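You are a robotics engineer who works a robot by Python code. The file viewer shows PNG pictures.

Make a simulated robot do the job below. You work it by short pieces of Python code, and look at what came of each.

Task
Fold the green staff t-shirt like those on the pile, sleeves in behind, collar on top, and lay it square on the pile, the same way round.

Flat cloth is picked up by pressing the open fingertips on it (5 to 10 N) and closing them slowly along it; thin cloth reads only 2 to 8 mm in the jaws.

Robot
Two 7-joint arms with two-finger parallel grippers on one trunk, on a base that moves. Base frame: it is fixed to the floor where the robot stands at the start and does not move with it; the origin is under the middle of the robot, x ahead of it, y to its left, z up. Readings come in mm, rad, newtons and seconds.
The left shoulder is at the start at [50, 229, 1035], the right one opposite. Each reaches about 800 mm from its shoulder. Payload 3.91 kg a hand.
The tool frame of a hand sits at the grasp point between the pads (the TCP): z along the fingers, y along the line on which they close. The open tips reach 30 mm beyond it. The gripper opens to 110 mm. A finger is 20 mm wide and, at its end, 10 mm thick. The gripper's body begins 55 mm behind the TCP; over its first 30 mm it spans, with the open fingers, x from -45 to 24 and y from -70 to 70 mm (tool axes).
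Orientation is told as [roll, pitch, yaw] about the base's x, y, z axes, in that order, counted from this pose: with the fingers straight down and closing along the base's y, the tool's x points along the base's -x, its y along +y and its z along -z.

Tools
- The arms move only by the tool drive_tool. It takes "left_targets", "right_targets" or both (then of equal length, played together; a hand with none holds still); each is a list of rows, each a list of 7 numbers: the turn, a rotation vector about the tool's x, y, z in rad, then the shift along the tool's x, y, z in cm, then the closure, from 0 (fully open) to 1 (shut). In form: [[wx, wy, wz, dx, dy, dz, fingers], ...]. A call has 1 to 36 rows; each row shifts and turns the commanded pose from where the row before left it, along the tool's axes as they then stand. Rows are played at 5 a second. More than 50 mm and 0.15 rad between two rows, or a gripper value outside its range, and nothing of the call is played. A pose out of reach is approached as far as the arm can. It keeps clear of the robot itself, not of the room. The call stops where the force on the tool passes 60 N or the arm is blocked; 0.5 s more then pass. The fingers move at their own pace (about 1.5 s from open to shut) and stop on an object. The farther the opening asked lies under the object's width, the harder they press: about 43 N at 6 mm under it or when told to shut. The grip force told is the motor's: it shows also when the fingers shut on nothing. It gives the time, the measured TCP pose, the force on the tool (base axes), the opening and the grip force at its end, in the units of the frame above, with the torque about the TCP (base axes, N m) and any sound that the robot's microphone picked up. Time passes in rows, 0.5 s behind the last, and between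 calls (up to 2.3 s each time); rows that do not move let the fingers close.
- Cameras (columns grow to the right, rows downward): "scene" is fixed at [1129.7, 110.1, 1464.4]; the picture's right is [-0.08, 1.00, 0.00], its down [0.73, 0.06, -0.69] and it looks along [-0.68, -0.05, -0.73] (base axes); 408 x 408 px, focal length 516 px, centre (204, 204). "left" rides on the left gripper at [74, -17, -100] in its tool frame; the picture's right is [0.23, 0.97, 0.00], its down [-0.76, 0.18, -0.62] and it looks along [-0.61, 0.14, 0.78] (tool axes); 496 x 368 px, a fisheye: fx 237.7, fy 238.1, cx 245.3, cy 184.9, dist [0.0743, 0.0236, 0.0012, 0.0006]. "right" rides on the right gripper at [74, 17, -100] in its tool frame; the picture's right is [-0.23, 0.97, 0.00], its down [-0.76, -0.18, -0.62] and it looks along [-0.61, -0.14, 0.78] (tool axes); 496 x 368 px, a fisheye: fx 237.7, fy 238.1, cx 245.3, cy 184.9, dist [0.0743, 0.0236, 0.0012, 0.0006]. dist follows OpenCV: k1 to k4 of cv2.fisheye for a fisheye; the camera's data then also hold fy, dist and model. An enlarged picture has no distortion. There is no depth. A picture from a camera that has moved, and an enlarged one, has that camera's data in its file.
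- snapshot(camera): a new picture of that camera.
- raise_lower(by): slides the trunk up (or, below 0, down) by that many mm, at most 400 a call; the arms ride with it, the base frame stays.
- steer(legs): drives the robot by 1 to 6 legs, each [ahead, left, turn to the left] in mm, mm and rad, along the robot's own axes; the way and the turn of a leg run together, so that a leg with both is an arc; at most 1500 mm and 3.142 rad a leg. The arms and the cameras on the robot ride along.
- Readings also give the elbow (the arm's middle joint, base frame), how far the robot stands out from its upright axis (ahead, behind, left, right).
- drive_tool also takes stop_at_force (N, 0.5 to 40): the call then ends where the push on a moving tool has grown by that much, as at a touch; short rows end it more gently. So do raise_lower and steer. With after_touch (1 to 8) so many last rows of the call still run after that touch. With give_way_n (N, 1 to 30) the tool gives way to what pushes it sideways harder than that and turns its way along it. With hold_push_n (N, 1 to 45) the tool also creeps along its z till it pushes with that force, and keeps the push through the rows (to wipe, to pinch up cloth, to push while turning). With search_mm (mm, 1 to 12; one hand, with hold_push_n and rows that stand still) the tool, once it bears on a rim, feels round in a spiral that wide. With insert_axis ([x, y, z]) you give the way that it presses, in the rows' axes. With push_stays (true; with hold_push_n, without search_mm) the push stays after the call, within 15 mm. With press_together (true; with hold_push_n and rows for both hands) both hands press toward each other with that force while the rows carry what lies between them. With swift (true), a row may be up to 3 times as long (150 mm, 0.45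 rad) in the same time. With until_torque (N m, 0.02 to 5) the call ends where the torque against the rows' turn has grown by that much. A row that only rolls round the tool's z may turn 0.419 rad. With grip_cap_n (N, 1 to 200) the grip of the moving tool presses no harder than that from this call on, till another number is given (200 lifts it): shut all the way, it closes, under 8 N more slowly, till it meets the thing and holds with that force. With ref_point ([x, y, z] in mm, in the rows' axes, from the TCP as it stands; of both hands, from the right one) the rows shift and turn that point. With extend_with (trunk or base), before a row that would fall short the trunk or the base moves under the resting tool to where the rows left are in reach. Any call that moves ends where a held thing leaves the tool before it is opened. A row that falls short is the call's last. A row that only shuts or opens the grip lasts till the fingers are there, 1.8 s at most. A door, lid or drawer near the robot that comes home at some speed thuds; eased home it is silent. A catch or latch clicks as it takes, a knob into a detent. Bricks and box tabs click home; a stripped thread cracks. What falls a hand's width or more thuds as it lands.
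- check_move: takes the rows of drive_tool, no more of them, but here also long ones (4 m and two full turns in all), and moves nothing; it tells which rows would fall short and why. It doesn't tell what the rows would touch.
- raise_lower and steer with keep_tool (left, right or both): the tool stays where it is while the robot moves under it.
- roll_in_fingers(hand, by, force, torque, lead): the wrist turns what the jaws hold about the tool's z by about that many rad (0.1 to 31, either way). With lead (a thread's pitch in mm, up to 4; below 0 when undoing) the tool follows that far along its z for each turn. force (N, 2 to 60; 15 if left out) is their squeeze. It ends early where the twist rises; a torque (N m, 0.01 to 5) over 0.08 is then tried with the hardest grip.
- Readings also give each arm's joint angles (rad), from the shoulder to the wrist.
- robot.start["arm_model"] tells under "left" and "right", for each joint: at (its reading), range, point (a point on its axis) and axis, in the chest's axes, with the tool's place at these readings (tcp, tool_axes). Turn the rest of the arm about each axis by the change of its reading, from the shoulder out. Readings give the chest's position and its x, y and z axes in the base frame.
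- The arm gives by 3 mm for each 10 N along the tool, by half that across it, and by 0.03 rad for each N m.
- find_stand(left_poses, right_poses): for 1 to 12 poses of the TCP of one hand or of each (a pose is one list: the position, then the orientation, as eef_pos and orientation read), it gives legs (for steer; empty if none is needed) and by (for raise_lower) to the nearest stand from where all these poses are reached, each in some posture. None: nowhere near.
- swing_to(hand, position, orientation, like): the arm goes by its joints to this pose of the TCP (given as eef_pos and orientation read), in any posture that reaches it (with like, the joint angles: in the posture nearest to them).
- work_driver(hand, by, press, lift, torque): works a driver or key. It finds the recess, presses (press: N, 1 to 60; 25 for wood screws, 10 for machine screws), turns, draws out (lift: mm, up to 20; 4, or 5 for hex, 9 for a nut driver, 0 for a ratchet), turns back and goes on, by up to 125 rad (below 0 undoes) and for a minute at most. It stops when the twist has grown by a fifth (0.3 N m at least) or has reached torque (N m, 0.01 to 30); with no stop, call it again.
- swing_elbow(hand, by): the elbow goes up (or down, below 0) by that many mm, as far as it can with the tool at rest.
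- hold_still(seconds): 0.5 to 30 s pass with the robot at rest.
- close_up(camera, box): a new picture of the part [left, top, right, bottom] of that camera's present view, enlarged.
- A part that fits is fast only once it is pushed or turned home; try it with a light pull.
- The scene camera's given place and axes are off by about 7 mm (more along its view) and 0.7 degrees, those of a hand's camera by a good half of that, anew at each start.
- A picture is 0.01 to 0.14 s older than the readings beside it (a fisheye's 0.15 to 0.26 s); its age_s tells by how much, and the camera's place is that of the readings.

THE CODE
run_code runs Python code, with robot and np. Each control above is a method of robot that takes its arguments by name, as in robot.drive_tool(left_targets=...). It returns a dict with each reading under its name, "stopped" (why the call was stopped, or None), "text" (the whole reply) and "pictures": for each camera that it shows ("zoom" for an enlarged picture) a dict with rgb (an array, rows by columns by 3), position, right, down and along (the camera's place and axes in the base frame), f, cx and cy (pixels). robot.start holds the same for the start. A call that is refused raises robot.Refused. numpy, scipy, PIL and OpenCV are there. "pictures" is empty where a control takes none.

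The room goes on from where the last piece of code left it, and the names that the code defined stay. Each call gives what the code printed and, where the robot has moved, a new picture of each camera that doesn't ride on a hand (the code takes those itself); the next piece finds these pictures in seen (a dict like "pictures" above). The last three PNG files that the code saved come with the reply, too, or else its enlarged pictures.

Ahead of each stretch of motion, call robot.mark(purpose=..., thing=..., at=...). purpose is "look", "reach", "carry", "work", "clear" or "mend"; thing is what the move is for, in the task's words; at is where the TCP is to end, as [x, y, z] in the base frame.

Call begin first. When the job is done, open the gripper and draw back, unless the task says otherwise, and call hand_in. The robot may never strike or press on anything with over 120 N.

Request:
begin()

```text
The code runs in /workdir/runs/start0.
clock: 0.0
left_eef_pos: [404.9, 226.4, 1063.0]
left_orientation: [0.0, -0.003, 0.009]
left_force: [0.0, 0.0, 0.0]
left_ft_torque: [0.0, 0.0, 0.0]
left_grip_width: 110.0
left_grasp_force: 0.1
left_joint angles: [2.433, 0.82, -1.984, 1.777, -0.976, 1.705, -2.257]
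left_elbow: [202.0, 443.2, 1201.0]
right_eef_pos: [396.9, -127.3, 1032.2]
right_orientation: [-0.005, 0.004, -0.003]
right_force: [0.0, 0.0, 0.0]
right_ft_torque: [0.0, 0.0, 0.0]
right_grip_width: 110.0
right_grasp_force: 0.1
right_joint angles: [2.126, 0.632, -1.649, 1.812, -1.072, 1.712, -1.939]
right_elbow: [273.1, -395.9, 1172.2]
trunk travel left (down, up): [-255.0, 248.0]
robot x, y, heading: [-1.8, 1.0, -0.001]
stands out: [450.0, 300.0, 520.0, 460.0]
chest position: [0.1, -0.0, 1035.4]
chest axes: [[1.0, 0.0, 0.0], [0.0, 1.0, 0.0], [0.0, 0.0, 1.0]]
at 0 s; pictures: scene
```

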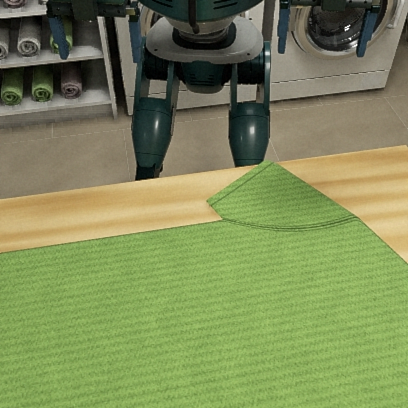

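```python
from PIL import Image
import cv2
print(robot.start.keys())
print(robot.start['text'] if 'text' in robot.start else '')
def save(p,name,s=2):
    im=Image.fromarray(np.asarray(p['rgb']).astype(np.uint8))
    im=im.resize((im.width*s,im.height*s),Image.LANCZOS)
    im.save(name)
P={}
for c in ['scene','left','right']:
    r=robot.snapshot(camera=c)
    P[c]=r['pictures'][c]
    print({k:v for k,v in P[c].items() if k!='rgb'})
    save(P[c],c+'.png')
print(robot.start['arm_model'])
```

```text
dict_keys(['stopped', 'text', 'clock', 'left_eef_pos', 'left_orientation', 'left_force', 'left_ft_torque', 'left_grip_width', 'left_grasp_force', 'left_joint angles', 'left_elbow', 'right_eef_pos', 'right_orientation', 'right_force', 'right_ft_torque', 'right_grip_width', 'right_grasp_force', 'right_joint angles', 'right_elbow', 'trunk travel left (down, up)', 'robot x, y, heading', 'stands out', 'chest position', 'chest axes', 'pictures', 'arm_model'])
clock: 0.0
left_eef_pos: [404.9, 226.4, 1063.0]
left_orientation: [0.0, -0.003, 0.009]
left_force: [0.0, 0.0, 0.0]
left_ft_torque: [0.0, 0.0, 0.0]
left_grip_width: 110.0
left_grasp_force: 0.1
left_joint angles: [2.433, 0.82, -1.984, 1.777, -0.976, 1.705, -2.257]
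left_elbow: [202.0, 443.2, 1201.0]
right_eef_pos: [396.9, -127.3, 1032.2]
right_orientation: [-0.005, 0.004, -0.003]
right_force: [0.0, 0.0, 0.0]
right_ft_torque: [0.0, 0.0, 0.0]
right_grip_width: 110.0
right_grasp_force: 0.1
right_joint angles: [2.126, 0.632, -1.649, 1.812, -1.072, 1.712, -1.939]
right_elbow: [273.1, -395.9, 1172.2]
trunk travel left (down, up): [-255.0, 248.0]
robot x, y, heading: [-1.8, 1.0, -0.001]
stands out: [450.0, 300.0, 520.0, 460.0]
chest position: [0.1, -0.0, 1035.4]
chest axes: [[1.0, 0.0, 0.0], [0.0, 1.0, 0.0], [0.0, 0.0, 1.0]]
{'position': array([1129.7,  110.1, 1464.4]), 'right': array([-0.0776,  0.997 ,  0.    ]), 'down': array([ 0.7262,  0.0565, -0.6852]), 'along': array([-0.6831, -0.0531, -0.7284]), 'f': 515.6, 'cx': 204.0, 'cy': 204.0, 'age_s': 0.04}
{'position': array([ 330.7,  209. , 1162.5]), 'right': array([-2.354e-01,  9.719e-01,  6.000e-04]), 'down': array([0.7583, 0.1834, 0.6255]), 'along': array([ 0.6079,  0.1477, -0.7802]), 'f': 237.7, 'cx': 245.3, 'cy': 184.9, 'fy': 238.1, 'dist': array([0.0743, 0.0236, 0.0012, 0.0006]), 'model': 'fisheye', 'age_s': 0.194}
{'position': array([ 322.5, -109.2, 1132.9]), 'right': array([ 0.2306,  0.9731, -0.0047]), 'down': array([ 0.7641, -0.1782,  0.62  ]), 'along': array([ 0.6025, -0.1466, -0.7845]), 'f': 237.7, 'cx': 245.3, 'cy': 184.9, 'fy': 238.1, 'dist': array([0.0743, 0.0236, 0.0012, 0.0006]), 'model': 'fisheye', 'age_s': 0.17}
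{'left': {'at': [2.43351, 0.81996, -1.98392, 1.77727, -0.97564, 1.70519, -2.25689], 'range': [[-1.15192, 2.96706], [-0.40143, 2.56563], [-2.56563, 2.56563], [0.03491, 2.51327], [-2.86234, 2.86234], [-2.00713, 2.00713], [-3.00197, 3.00197]], 'point': [[50.0, 164.6, 0.0], [50.0, 229.0, 0.0], [91.3, 297.0, 48.2], [202.4, 443.1, 165.6], [274.9, 381.8, 189.8], [404.2, 226.4, 217.5], [404.4, 226.5, 162.5]], 'axis': [[0.0, -1.0, 0.0], [-0.7596, 0.0, 0.6504], [-0.4438, -0.7311, -0.5182], [0.5048, 0.2739, -0.8187], [-0.6337, 0.7615, -0.1359], [0.7684, 0.64, 0.0031], [-0.0036, -0.0005, 1.0]], 'slides': [False, False, False, False, False, False, False], 'tcp': [404.9, 226.5, 27.5], 'tool_axes': [[-1.0, -0.0084, -0.0036], [-0.0084, 1.0, 0.0005], [0.0036, 0.0005, -1.0]]}, 'right': {'at': [2.12633, 0.63094, -1.64881, 1.81252, -1.07233, 1.71182, -1.93958], 'range': [[-1.15192, 2.96706], [-0.40143, 2.56563], [-2.56563, 2.56563], [0.03491, 2.51327], [-2.86234, 2.86234], [-2.00713, 2.00713], [-3.00197, 3.00197]], 'point': [[50.0, -164.6, 0.0], [50.0, -229.0, 0.0], [113.8, -283.9, 39.6], [273.5, -395.8, 136.9], [324.0, -314.8, 159.3], [397.7, -126.6, 186.8], [397.5, -126.8, 131.8]], 'axis': [[0.0, -1.0, 0.0], [0.5274, 0.0, -0.8496], [0.686, -0.59, 0.4258], [-0.4867, 0.063, 0.8713], [0.3609, 0.9228, 0.1349], [-0.9314, 0.364, 0.0021], [-0.004, -0.0046, -1.0]], 'slides': [False, False, False, False, False, False, False], 'tcp': [396.9, -127.4, -3.2], 'tool_axes': [[-1.0, 0.0038, 0.004], [0.0038, 1.0, -0.0046], [-0.004, -0.0046, -1.0]]}}
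at 0 s; pictures: scene.png, left.png, right.png
```

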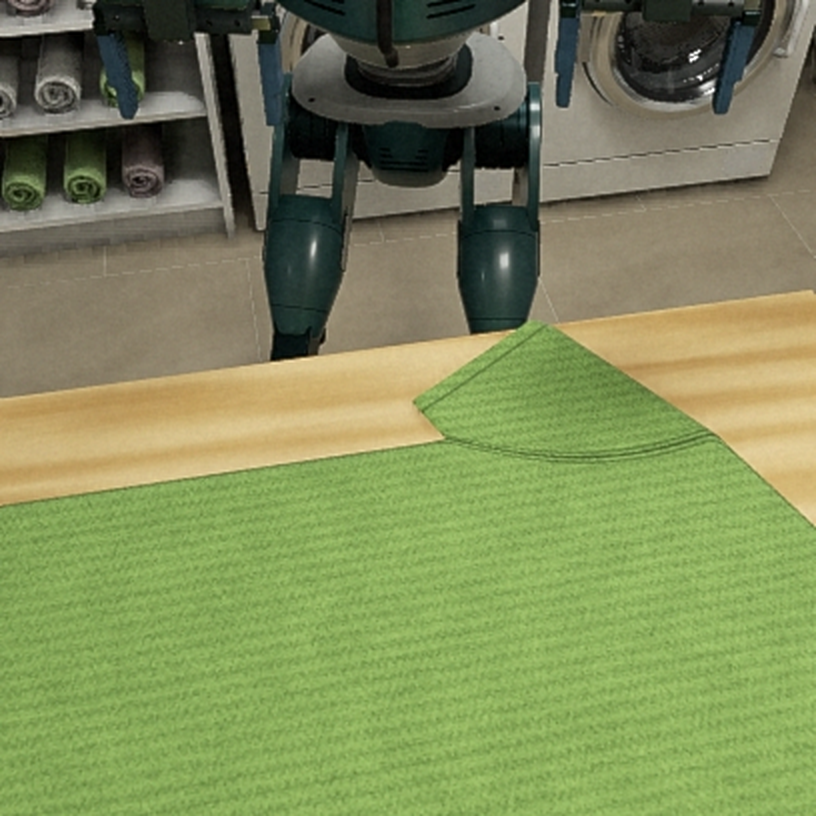

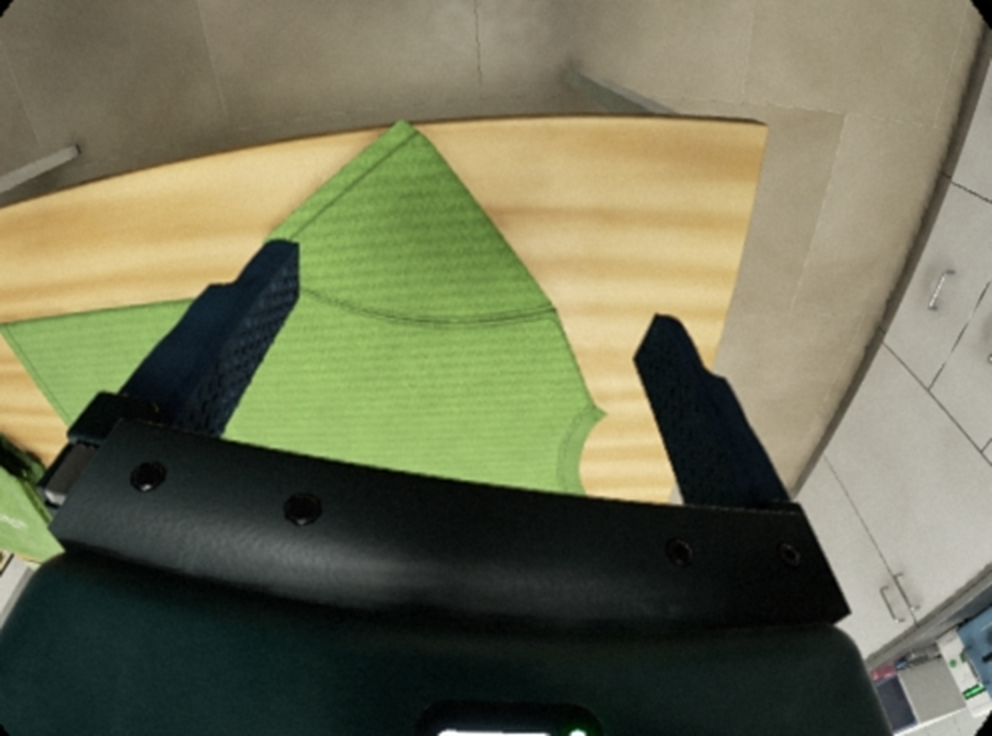

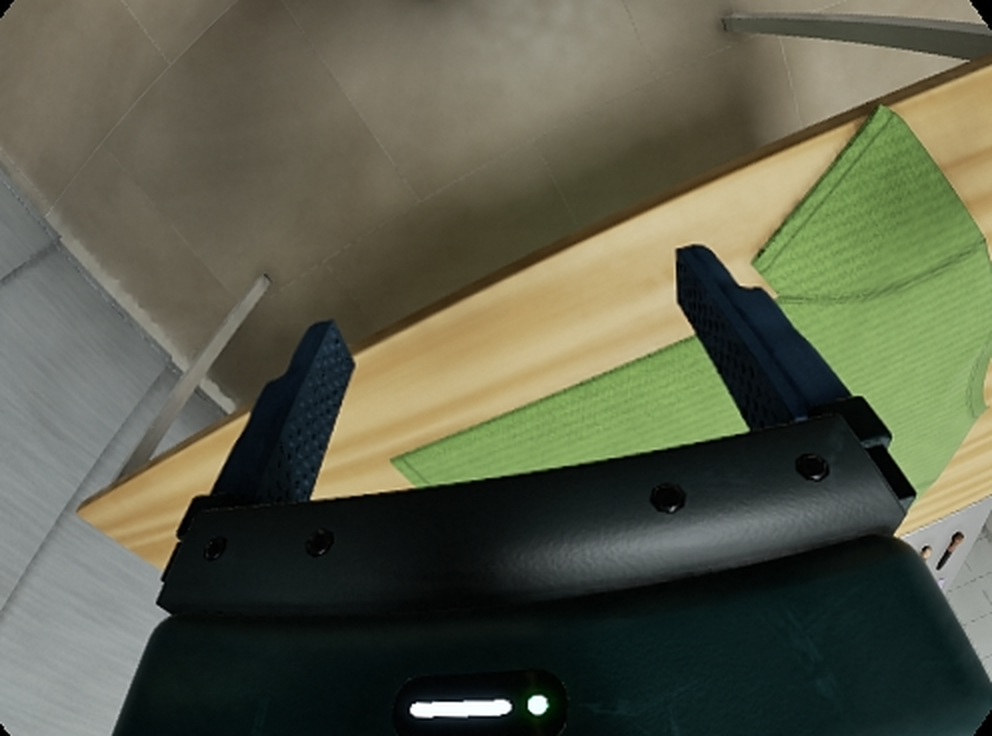

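```python
def ray(p,u,v):
    fx=p['f']; fy=p.get('fy',fx)
    x=(u-p['cx'])/fx; y=(v-p['cy'])/fy
    if p.get('model')=='fisheye':
        td=np.hypot(x,y); k=p['dist']; t=td
        for i in range(20):
            f=t*(1+k[0]*t**2+k[1]*t**4+k[2]*t**6+k[3]*t**8)-td
            df=1+3*k[0]*t**2+5*k[1]*t**4+7*k[2]*t**6+9*k[3]*t**8
            t-=f/df
        d=np.array([np.sin(t)*x/max(td,1e-9),np.sin(t)*y/max(td,1e-9),np.cos(t)])
    else:
        d=np.array([x,y,1.0]); d/=np.linalg.norm(d)
    return np.array(p['position'],float), d[0]*np.array(p['right'])+d[1]*np.array(p['down'])+d[2]*np.array(p['along'])
def proj(p,X):
    X=np.asarray(X,float)-np.array(p['position'])
    a=X@np.array(p['right']); b=X@np.array(p['down']); c=X@np.array(p['along'])
    fx=p['f']; fy=p.get('fy',fx)
    if p.get('model')=='fisheye':
        r=np.hypot(a,b); t=np.arctan2(r,c); k=p['dist']
        td=t*(1+k[0]*t**2+k[1]*t**4+k[2]*t**6+k[3]*t**8)
        s=td/np.maximum(r,1e-9)
        return a*s*fx+p['cx'], b*s*fy+p['cy']
    c=np.where(c>1e-6,c,1e-6)
    return a/c*fx+p['cx'], b/c*fy+p['cy']
def onz(p,u,v,z):
    o,d=ray(p,u,v); return o+d*(z-o[2])/d[2]
def tri(obs):
    A=np.zeros((3,3)); b=np.zeros(3)
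    R=[ray(*o) for o in obs]
    for o,d in R:
        d=d/np.linalg.norm(d)
        M=np.eye(3)-np.outer(d,d); A+=M; b+=M@o
    X=np.linalg.solve(A,b)
    return X.round(1),[round(float(np.linalg.norm(np.cross(X-o,d))),1) for o,d in R]
h=lambda a:(a-0.5)/2
print('sleeve tip',tri([(P['scene'],h(537),h(321)),(P['left'],h(402),h(121)),(P['right'],h(882),h(106))]))
print('shoulder',tri([(P['scene'],h(720),h(437)),(P['left'],h(556),h(309)),(P['right'],h(985),h(238))]))
print('sleeve low',tri([(P['scene'],h(413),h(402)),(P['right'],h(753),h(264))]))
print('armpit',tri([(P['scene'],h(445),h(439)),(P['right'],h(778),h(299))]))
print('hem',tri([(P['left'],h(1),h(325)),(P['right'],h(391),h(461))]))
def ortho(p,z,xr=(200,1200),yr=(-900,700),s=1.0):
    # view from above: up = +x, left=+y
    xs=np.arange(xr[1],xr[0],-1/s); ys=np.arange(yr[1],yr[0],-1/s)
    Y,X=np.meshgrid(ys,xs)
    W=np.stack([X,Y,np.full_like(X,z)],-1)
    u,v=proj(p,W)
    return cv2.remap(np.asarray(p['rgb']).astype(np.uint8),u.astype(np.float32),v.astype(np.float32),cv2.INTER_CUBIC)
def grid(im,xr,yr,s,step=100):
    im=im.copy()
    for x in range(int(np.ceil(xr[0]/step))*step,xr[1]+1,step):
        r=int((xr[1]-x)*s); ov=im.copy(); cv2.line(ov,(0,r),(im.shape[1],r),(255,0,0),1); im=cv2.addWeighted(ov,.35,im,.65,0); cv2.putText(im,str(x),(2,r-2),0,.4,(255,255,0),1)
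    for y in range(int(np.ceil(yr[0]/step))*step,yr[1]+1,step):
        c=int((yr[1]-y)*s); ov=im.copy(); cv2.line(ov,(c,0),(c,im.shape[0]),(255,0,0),1); im=cv2.addWeighted(ov,.35,im,.65,0); cv2.putText(im,str(y),(c+2,12),0,.4,(255,255,0),1)
    return im
def osave(p,z,name,xr=(200,1300),yr=(-1000,700),s=0.7,step=100):
    Image.fromarray(grid(ortho(p,z,xr,yr,s),xr,yr,s,step)).save(name)
```

```text
sleeve tip (array([398.9, 166. , 811.5]), [8.9, 4.8, 5.1])
shoulder (array([528.4, 321.6, 804.1]), [8.8, 5.3, 4.1])
sleeve low (array([511.6,  61.9, 811.2]), [4.4, 4.4])
armpit (array([551.1,  91.1, 808.6]), [5.5, 5.5])
hem (array([ 679.7, -307.1,  799.6]), [3.1, 3.1])
at 0 s; pictures: none, as the robot has not moved
```

```python
for c in P: osave(P[c],806,'o_'+c+'.png')
```

```text
at 0 s; pictures: o_scene.png, o_left.png, o_right.png
```

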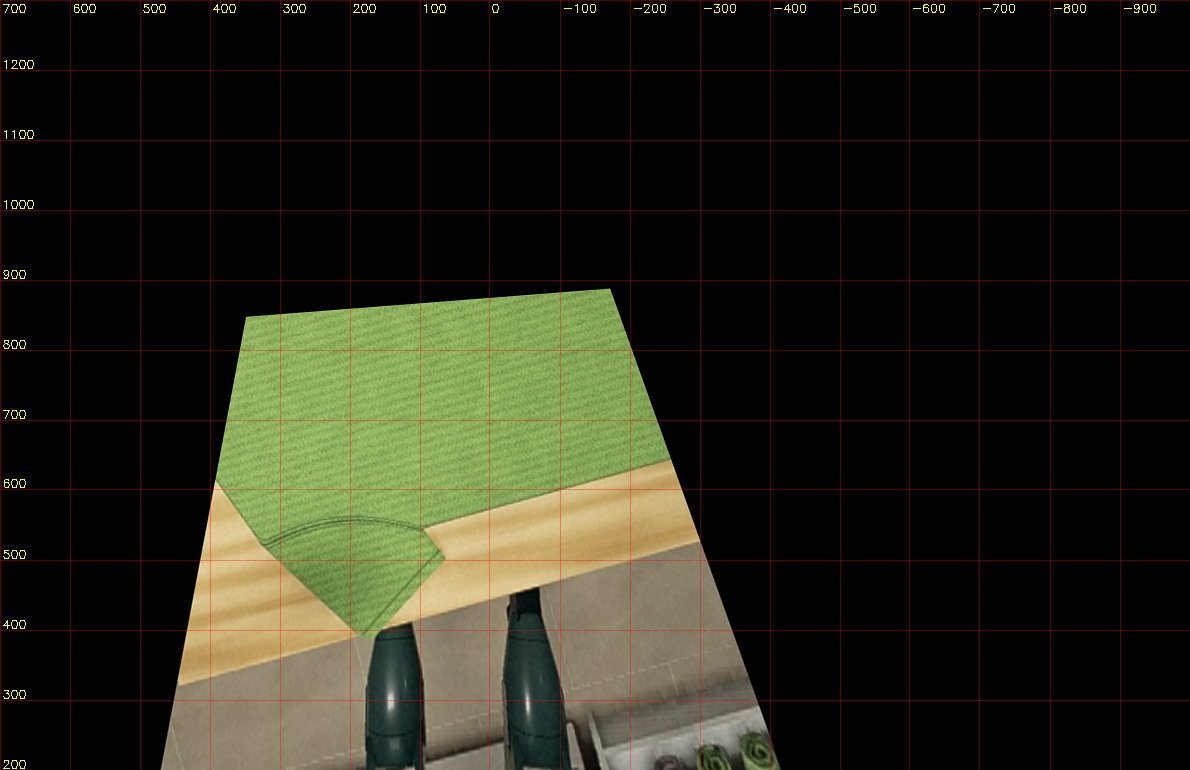

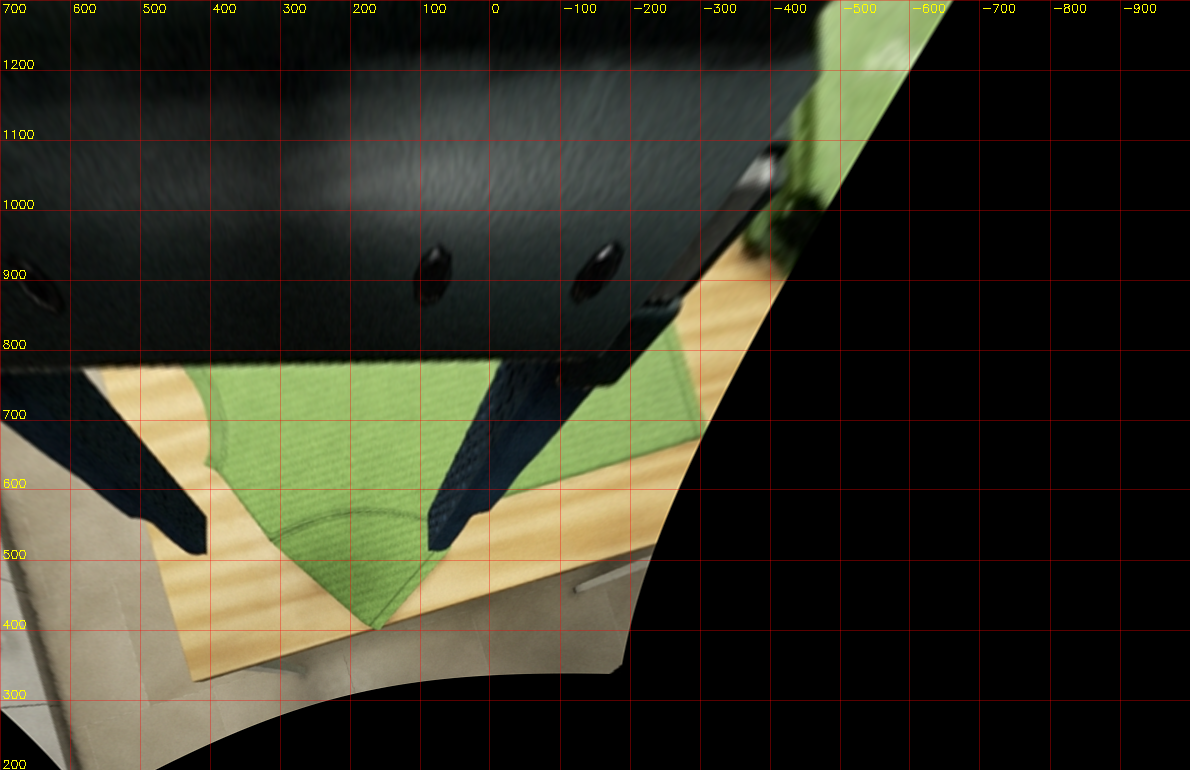

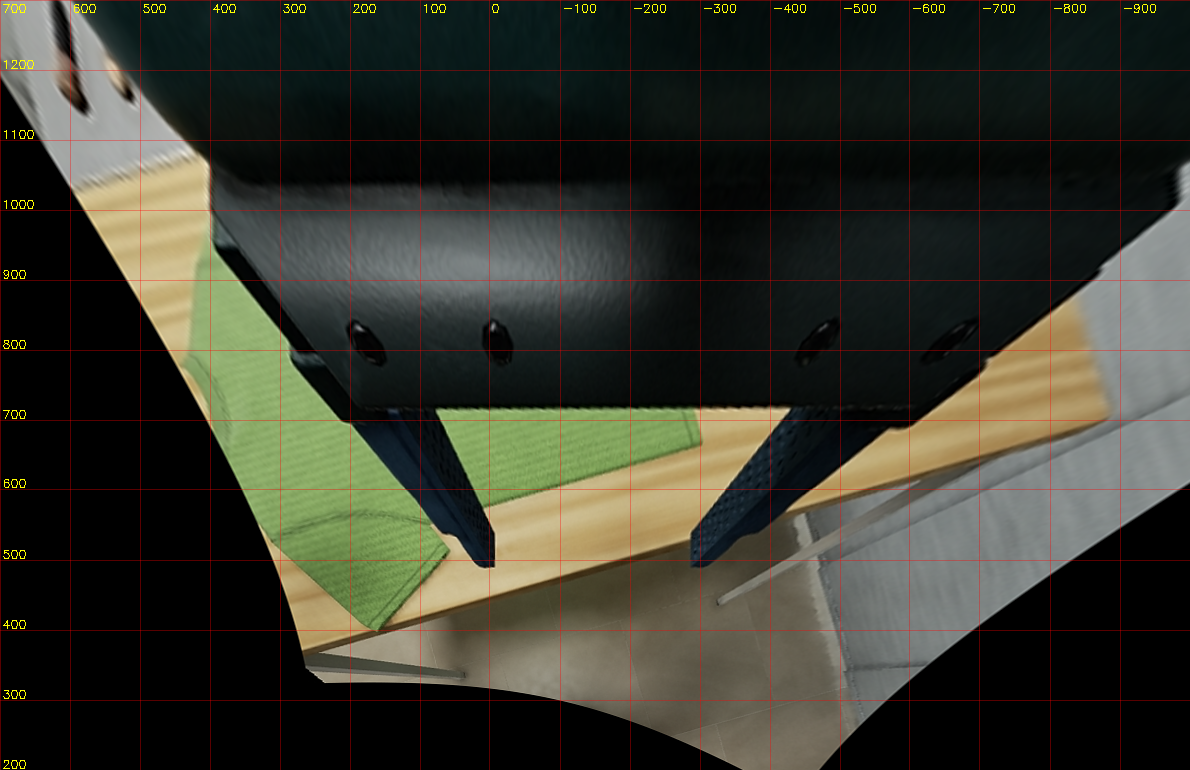

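```python
from scipy.spatial.transform import Rotation as Rot, Slerp
R0=np.diag([-1.,1,-1])
def Rm(o): return Rot.from_euler('xyz',o).as_matrix()@R0
def Ro(R): return Rot.from_matrix(R@R0).as_euler('xyz')
ST=dict(robot.start)
def upd(r):
    global ST
    ST.update({k:v for k,v in r.items() if k!='pictures'}); return r
def pose(hd): return np.array(ST[hd+'_eef_pos'],float),Rm(ST[hd+'_orientation'])
def rows_from(p,R,traj):
    out=[]
    for (q,Q,g) in traj:
        w=Rot.from_matrix(R.T@Q).as_rotvec(); d=R.T@(np.array(q)-p)/10
        out.append([float(a) for a in (*w,*d,g)]); p=np.array(q,float); R=Q
    return out
def seg(p,R,q,Q,n,g0,g1=None,ease=True):
    if g1 is None: g1=g0
    sl=Slerp([0,1],Rot.from_matrix([R,Q])); out=[]
    for i in range(1,n+1):
        t=i/n; s=(0.5*t+0.5*(0.5-0.5*np.cos(np.pi*t))) if ease else t
        out.append((p+(np.array(q,float)-p)*s,sl(min(1,s)).as_matrix(),g0+(g1-g0)*t))
    return out
def brief(r):
    print('t',r.get('clock'),'stopped:',r.get('stopped'))
    for hd in ('left','right'):
        print(hd,r.get(hd+'_eef_pos'),r.get(hd+'_orientation'),'F',r.get(hd+'_force'),'w',r.get(hd+'_grip_width'),'gf',r.get(hd+'_grasp_force'),'elb',r.get(hd+'_elbow'))
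    print('base',r.get('robot x, y, heading'),'chest',r.get('chest position'),'out',r.get('stands out'))
pl,Rl=pose('left'); pr,Rr=pose('right')
L=rows_from(pl,Rl,seg(pl,Rl,[500,220,1250],Rm([0,-0.35,0.1]),9,0))
Rr_=rows_from(pr,Rr,seg(pr,Rr,[560,-280,1230],Rm([0,-0.35,0.1]),9,0))
print(robot.check_move(left_targets=L,right_targets=Rr_)['text'])
```

```text
every row is in reach
at 0 s; pictures: scene
```

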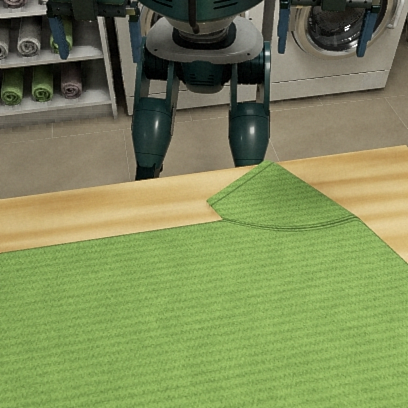

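```python
robot.mark(purpose='look',thing='the pile and the green staff t-shirt',at=[560,-280,1230])
r=upd(robot.drive_tool(left_targets=L,right_targets=Rr_)); brief(r)
def snaps(cs=('left','right','scene')):
    return {c:robot.snapshot(camera=c)['pictures'][c] for c in cs}
P1=snaps()
save(P1['left'],'left.png'); save(P1['right'],'right.png')
```

```text
t 2.3 stopped: None
left [500.1, 219.4, 1249.4] [0.0, -0.349, 0.099] F [0.2, -0.6, -0.1] w 110.0 gf 0.1 elb [220.9, 347.0, 1266.1]
right [559.9, -280.2, 1229.8] [0.0, -0.347, 0.099] F [1.1, -0.5, -1.0] w 110.0 gf 0.1 elb [268.0, -348.0, 1221.9]
base [-1.8, 1.0, -0.001] chest [0.2, -0.0, 1035.0] out [590.0, 300.0, 420.0, 400.0]
at 2 s; pictures: scene, left.png, right.png
```

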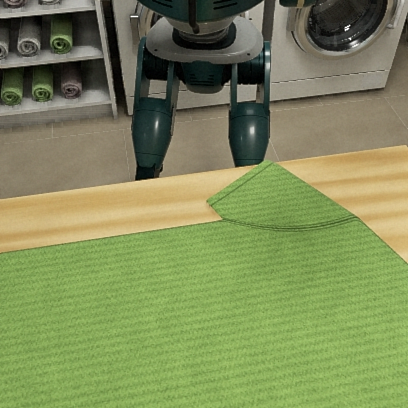

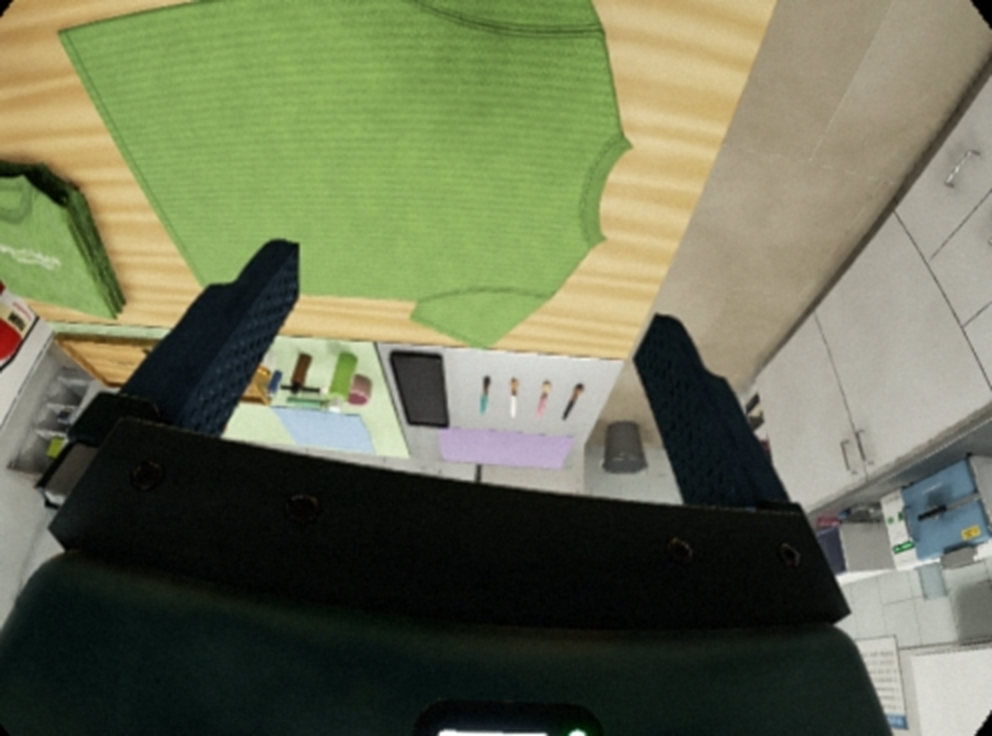

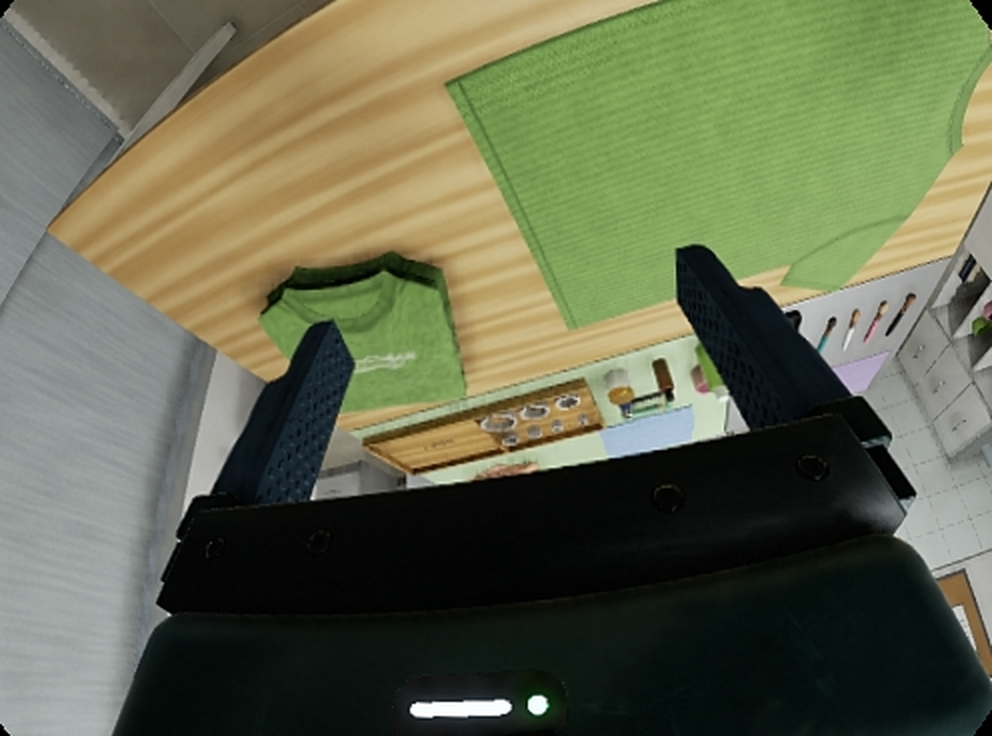

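```python
osave(P1['left'],806,'o_left.png',xr=(300,1500),yr=(-950,700),s=0.75)
osave(P1['right'],806,'o_right.png',xr=(300,1500),yr=(-950,700),s=0.75)
Z1=robot.close_up(camera='right',box=[115,110,255,220])['pictures']['zoom']
print(Z1['rgb'].shape,{k:v for k,v in Z1.items() if k!='rgb'})
Image.fromarray(np.asarray(Z1['rgb'])[::-1,::-1]).resize((Z1['rgb'].shape[1]*2,Z1['rgb'].shape[0]*2),Image.LANCZOS).save('z.png')
```

```text
(496, 496, 3) {'position': array([ 454.1, -273.3, 1299.1]), 'right': array([0.1147, 0.9903, 0.0788]), 'down': array([ 0.5194, -0.1274,  0.845 ]), 'along': array([ 0.8468, -0.056 , -0.5289]), 'f': 760.9, 'cx': 463.7, 'cy': 319.9, 'age_s': 0.165}
at 2 s; pictures: o_left.png, o_right.png, z.png
```

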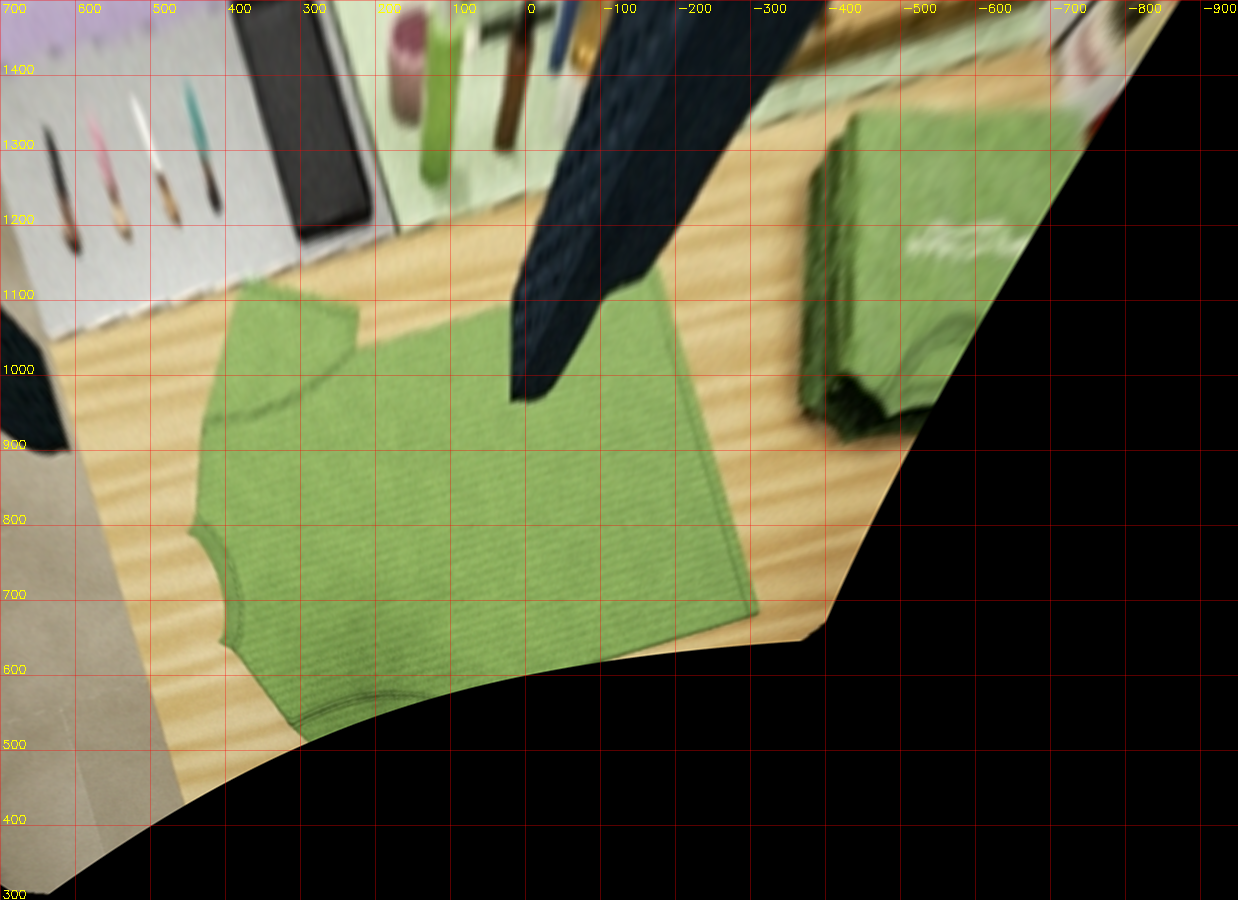

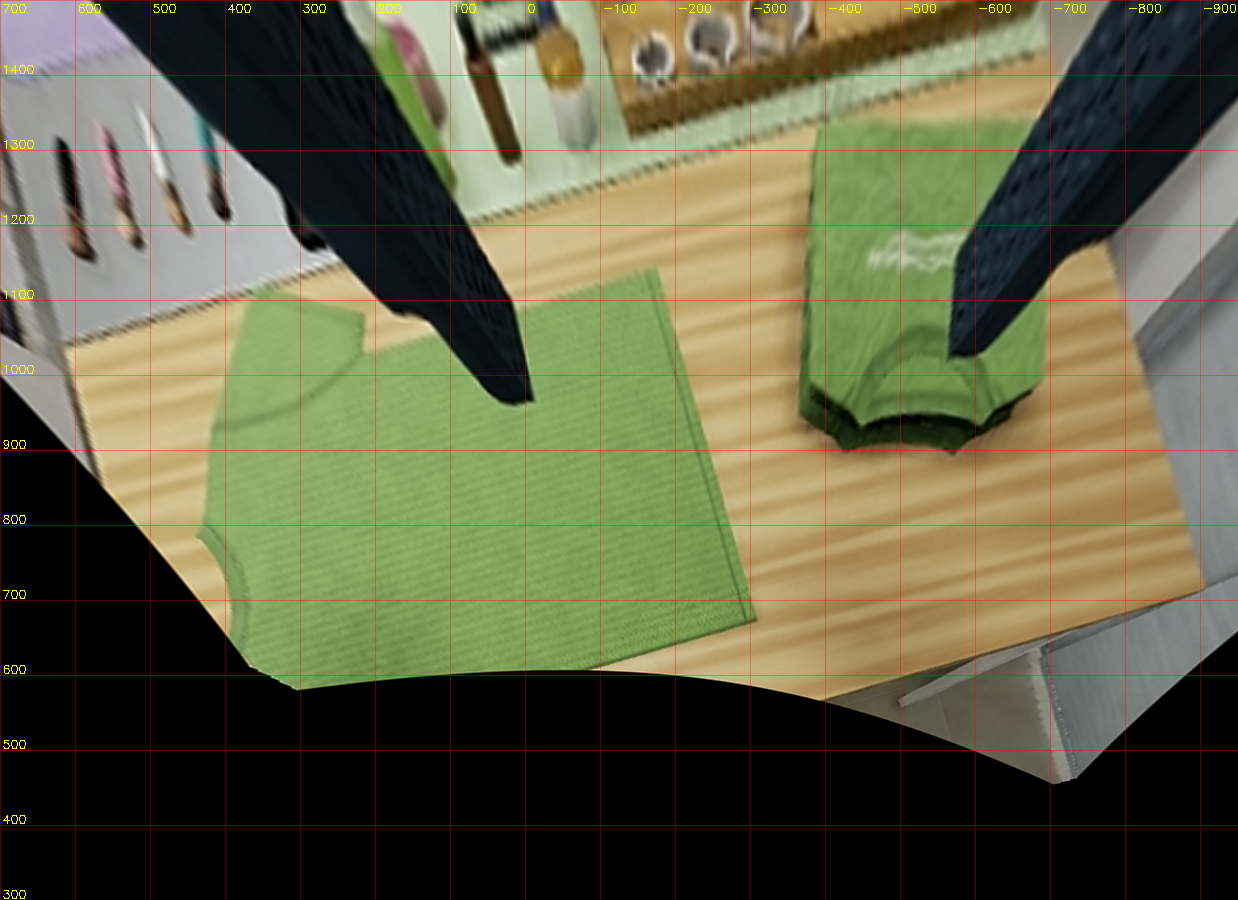

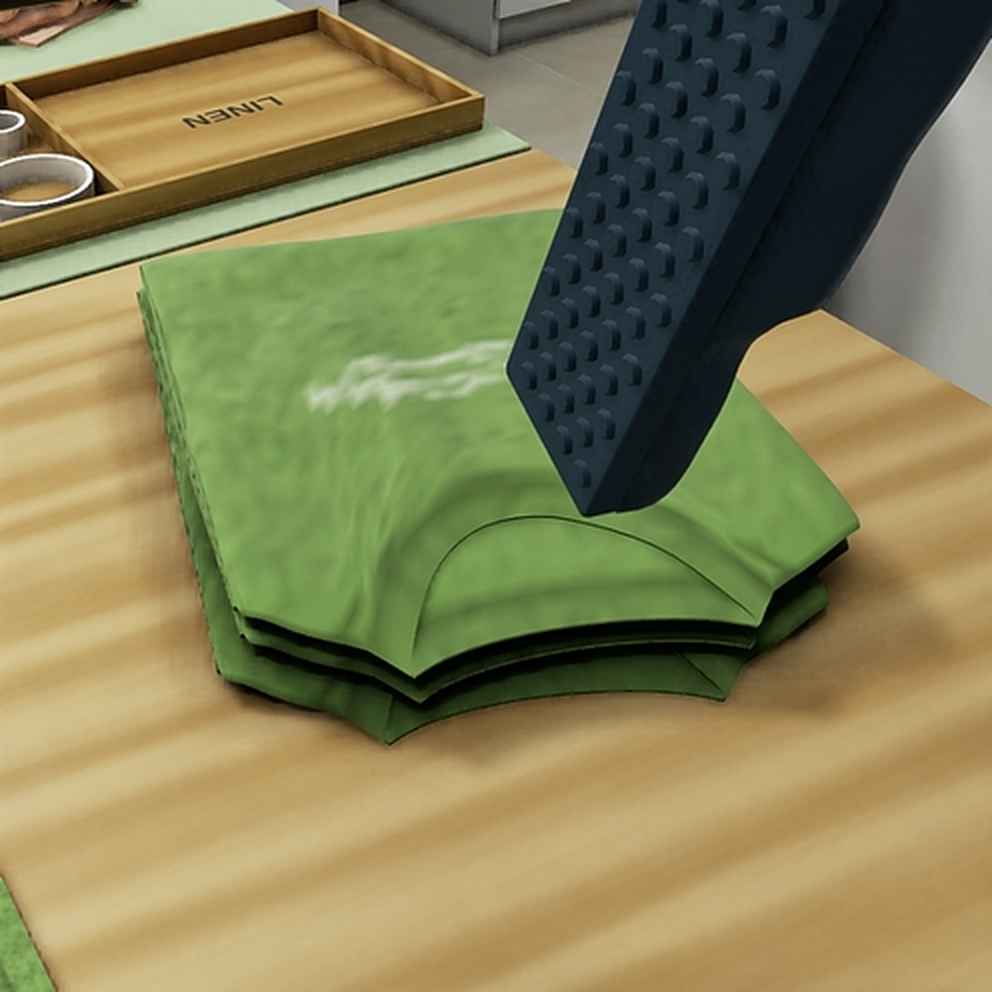

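```python
Z2=robot.close_up(camera='left',box=[0,70,100,170])['pictures']['zoom']
save(Z2,'z2.png'); save(Z1,'z1.png')
Z3=robot.close_up(camera='left',box=[180,30,340,190])['pictures']['zoom']
save(Z3,'z3.png')
```

```text
at 2 s; pictures: z2.png, z1.png, z3.png
```

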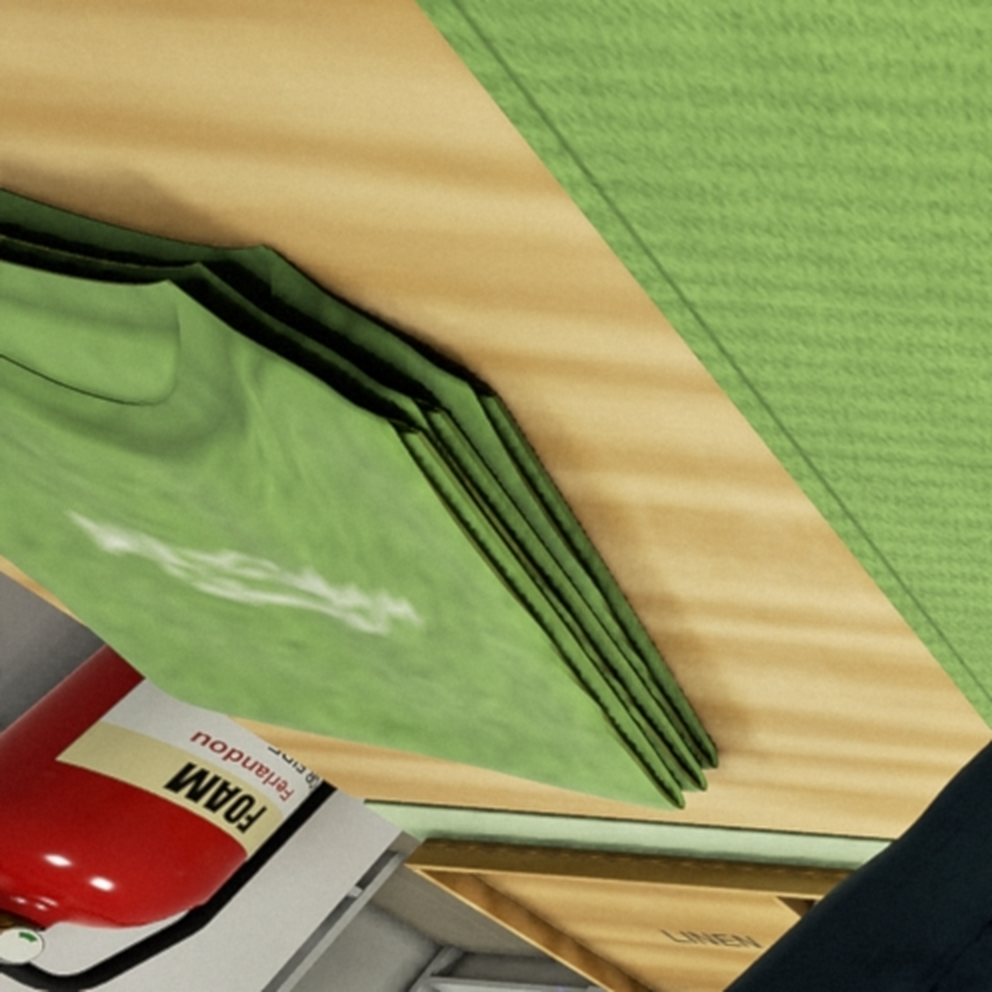

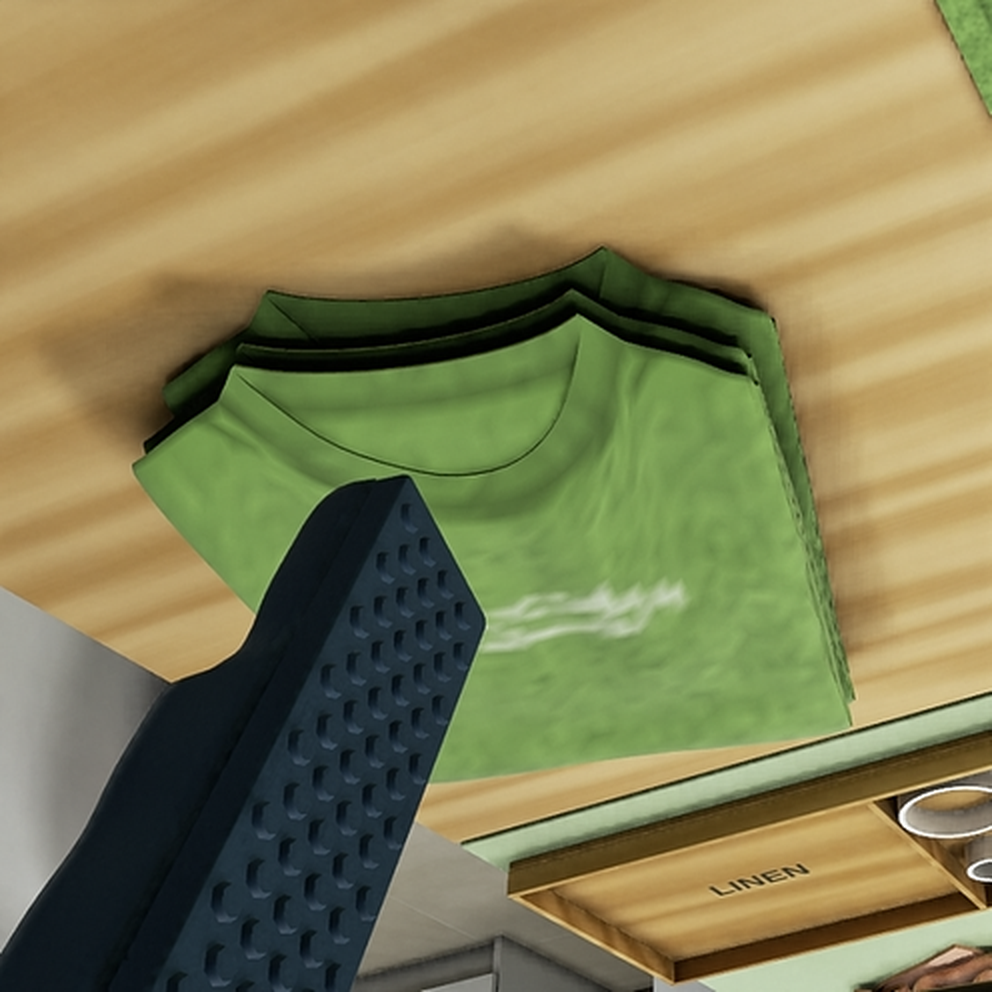

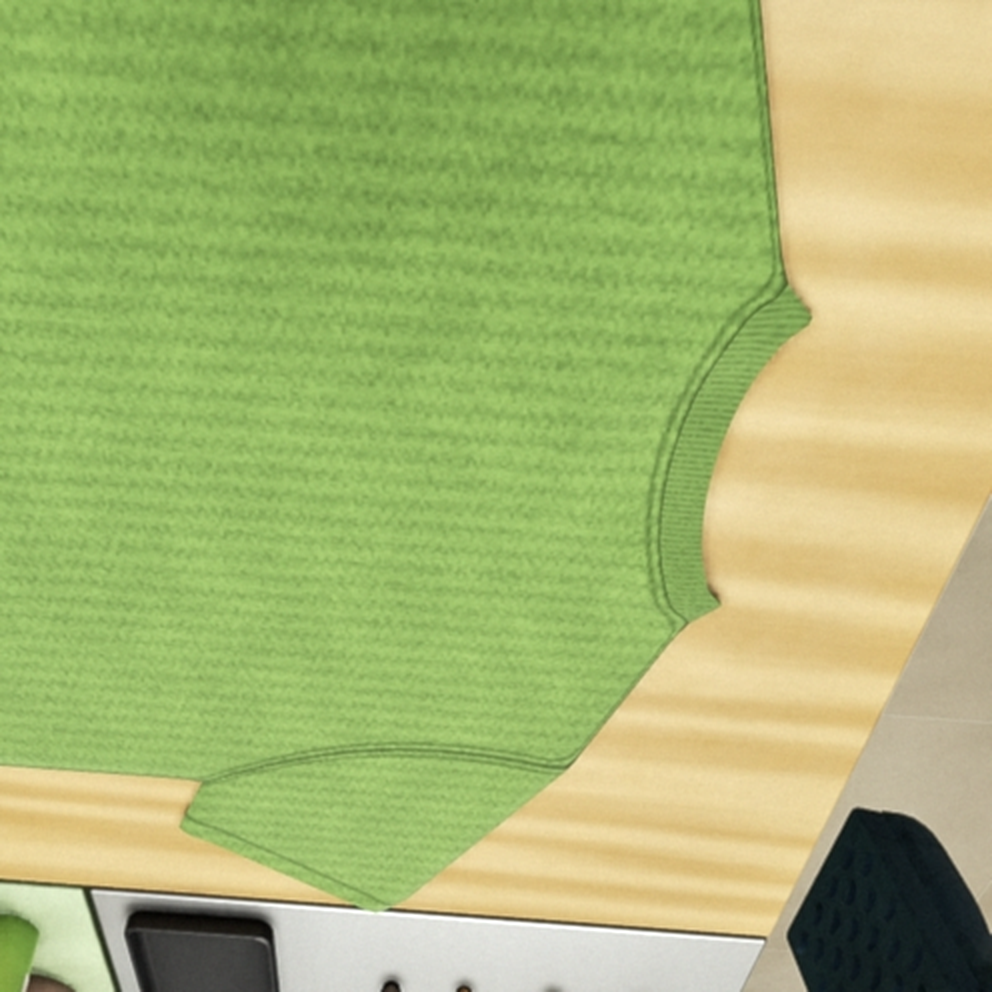

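```python
def T2(a,b): return tri([(Z1,h(a[0]),h(a[1])),(Z2,h(b[0]),h(b[1]))])
print('top collar L',T2((579,314),(168,280)))
print('mid collar L',T2((572,290),(199,264)))
print('bot collar L',T2((604,247),(266,246)))
print('top shoulder L',T2((754,380),(400,428)))
print('top far L',T2((849,728),(681,807)))
print('bot far L',T2((855,697),(715,767)))
print('bot sh L',T2((776,320),(495,395)))
for z in (845,):
    for n,a in dict(colL=(579,314),colR=(234,366),shL=(754,380),shR=(133,466),farL=(849,728),farmid=(430,783)).items():
        print(n,onz(Z1,h(a[0]),h(a[1]),z).round(0))
    print('farR',onz(Z2,h(175),h(697),z).round(0))
print('hem near',tri([(P1['left'],h(59),h(33)),(P1['right'],h(445),h(84)),(P['right'],h(391),h(461))]))
print('far sleeve low',tri([(Z3,h(181),h(824)),(P1['right'],h(782),h(284))]))
print('far collar',tri([(Z3,h(720),h(602)),(P1['right'],h(964),h(146))]))
print('near collar',tri([(Z3,h(812),h(317)),(P['left'],h(607),h(415))]))
```

```text
top collar L (array([ 902.5, -434. ,  843.1]), [3.1, 3.1])
mid collar L (array([ 908.4, -439.7,  822.8]), [3.4, 3.4])
bot collar L (array([ 905.3, -425.5,  803.3]), [3.5, 3.5])
top shoulder L (array([ 948.7, -370.5,  850.6]), [3.4, 3.4])
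top far L (array([1266. , -380.1,  849.3]), [1.5, 1.5])
bot far L (array([1266.8, -375.8,  819.6]), [5.4, 5.4])
bot sh L (array([ 958.7, -361.8,  806.1]), [2.7, 2.7])
colL [ 896. -433.  845.]
colR [ 898. -580.  845.]
shL [ 950. -371.  845.]
shR [ 949. -654.  845.]
farL [1271. -381.  845.]
farmid [1274. -648.  845.]
farR [1279. -671.  845.]
hem near (array([ 680.1, -308.7,  799.8]), [6.6, 3.0, 3.9])
far sleeve low (array([1085.8,  222.8,  804.6]), [2.3, 2.3])
far collar (array([793.8, 456. , 797.5]), [1.4, 1.4])
near collar (array([647.9, 415.3, 795.2]), [0.9, 0.9])
at 2 s; pictures: none, as the robot has not moved
```

```python
ZT=800
def g(p,a,b,z=ZT): return onz(p,h(a),h(b),z)[:2]
e1=g(P['left'],767,125); e2=g(P['right'],78,510); e3=g(P1['right'],48,229)
print('table corners',e1,e2,e3)
d=e1-e3; print(np.arctan2(-d[0],d[1]))
TH=0.283
U=np.array([np.cos(TH),np.sin(TH)]); V=np.array([-np.sin(TH),np.cos(TH)])
def uv(p): return np.array([p[0]*U[0]+p[1]*U[1],p[0]*V[0]+p[1]*V[1]]).round(0)
def xy(u,v,z=None):
    p=u*U+v*V
    return p if z is None else np.array([p[0],p[1],z])
LM={'tabNL':[e1],'tabNR':[e2,e3],'tabFL':[g(Z3,765,938)],
'nearSleeveTip':[g(P['left'],402,121),g(P['right'],882,106),g(P['scene'],537,321)],
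'nearSleeveLow':[g(P['right'],753,264),g(P['scene'],413,402)],
'nearArmpit':[g(P['right'],778,299),g(P['scene'],445,439)],
'nearShoulder':[g(P['left'],556,309),g(P1['left'],604,31),g(P['scene'],720,437)],
'nearCollar':[g(Z3,812,317),g(P['left'],607,415)],
'farCollar':[g(Z3,720,602),g(P1['right'],964,146)],
'farShoulder':[g(Z3,571,767)],
'farSleeveTip':[g(Z3,378,912)],
'farSleeveLow':[g(Z3,181,824),g(P1['right'],782,284)],
'farArmpit':[g(Z3,202,780)],
'nearHem':[g(P1['left'],59,33),g(P1['right'],445,84),g(P['right'],391,461)],
'farHem':[g(P1['right'],571,330)]}
for k,v in LM.items(): print(k,[tuple(uv(p)) for p in v],[tuple(p.round(0)) for p in v])
for n,p in dict(colL=(899,-433),colR=(898,-580),shL=(950,-371),shR=(949,-654),farL=(1268,-380),farR=(1272,-668)).items(): print(n,uv(p))
```

```text
table corners [326.64315614 428.10709185] [ 705.58796557 -884.66546001] [ 718.8453559  -909.01126604]
0.28531620871218966
tabNL [(np.float64(433.0), np.float64(320.0))] [(np.float64(327.0), np.float64(428.0))]
tabNR [(np.float64(430.0), np.float64(-1047.0)), (np.float64(436.0), np.float64(-1074.0))] [(np.float64(706.0), np.float64(-885.0)), (np.float64(719.0), np.float64(-909.0))]
tabFL [(np.float64(1193.0), np.float64(323.0))] [(np.float64(1055.0), np.float64(644.0))]
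nearSleeveTip [(np.float64(431.0), np.float64(41.0)), (np.float64(432.0), np.float64(50.0)), (np.float64(416.0), np.float64(62.0))] [(np.float64(402.0), np.float64(160.0)), (np.float64(401.0), np.float64(169.0)), (np.float64(382.0), np.float64(176.0))]
nearSleeveLow [(np.float64(516.0), np.float64(-84.0)), (np.float64(497.0), np.float64(-77.0))] [(np.float64(519.0), np.float64(63.0)), (np.float64(498.0), np.float64(65.0))]
nearArmpit [(np.float64(561.0), np.float64(-69.0)), (np.float64(545.0), np.float64(-59.0))] [(np.float64(558.0), np.float64(90.0)), (np.float64(540.0), np.float64(96.0))]
nearShoulder [(np.float64(599.0), np.float64(156.0)), (np.float64(603.0), np.float64(154.0)), (np.float64(591.0), np.float64(174.0))] [(np.float64(531.0), np.float64(317.0)), (np.float64(536.0), np.float64(316.0)), (np.float64(519.0), np.float64(332.0))]
nearCollar [(np.float64(735.0), np.float64(216.0)), (np.float64(734.0), np.float64(217.0))] [(np.float64(646.0), np.float64(412.0)), (np.float64(644.0), np.float64(414.0))]
farCollar [(np.float64(889.0), np.float64(216.0)), (np.float64(885.0), np.float64(212.0))] [(np.float64(794.0), np.float64(455.0)), (np.float64(791.0), np.float64(451.0))]
farShoulder [(np.float64(1026.0), np.float64(158.0))] [(np.float64(941.0), np.float64(439.0))]
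farSleeveTip [(np.float64(1201.0), np.float64(43.0))] [(np.float64(1141.0), np.float64(377.0))]
farSleeveLow [(np.float64(1115.0), np.float64(-92.0)), (np.float64(1108.0), np.float64(-87.0))] [(np.float64(1096.0), np.float64(223.0)), (np.float64(1088.0), np.float64(225.0))]
farArmpit [(np.float64(1067.0), np.float64(-73.0))] [(np.float64(1045.0), np.float64(228.0))]
nearHem [(np.float64(572.0), np.float64(-494.0)), (np.float64(564.0), np.float64(-485.0)), (np.float64(563.0), np.float64(-482.0))] [(np.float64(687.0), np.float64(-314.0)), (np.float64(677.0), np.float64(-309.0)), (np.float64(675.0), np.float64(-305.0))]
farHem [(np.float64(1059.0), np.float64(-484.0))] [(np.float64(1152.0), np.float64(-169.0))]
colL [ 742. -667.]
colR [ 700. -808.]
shL [ 809. -622.]
shR [ 729. -893.]
farL [1111. -719.]
farR [1035. -997.]
at 2 s; pictures: none, as the robot has not moved
```

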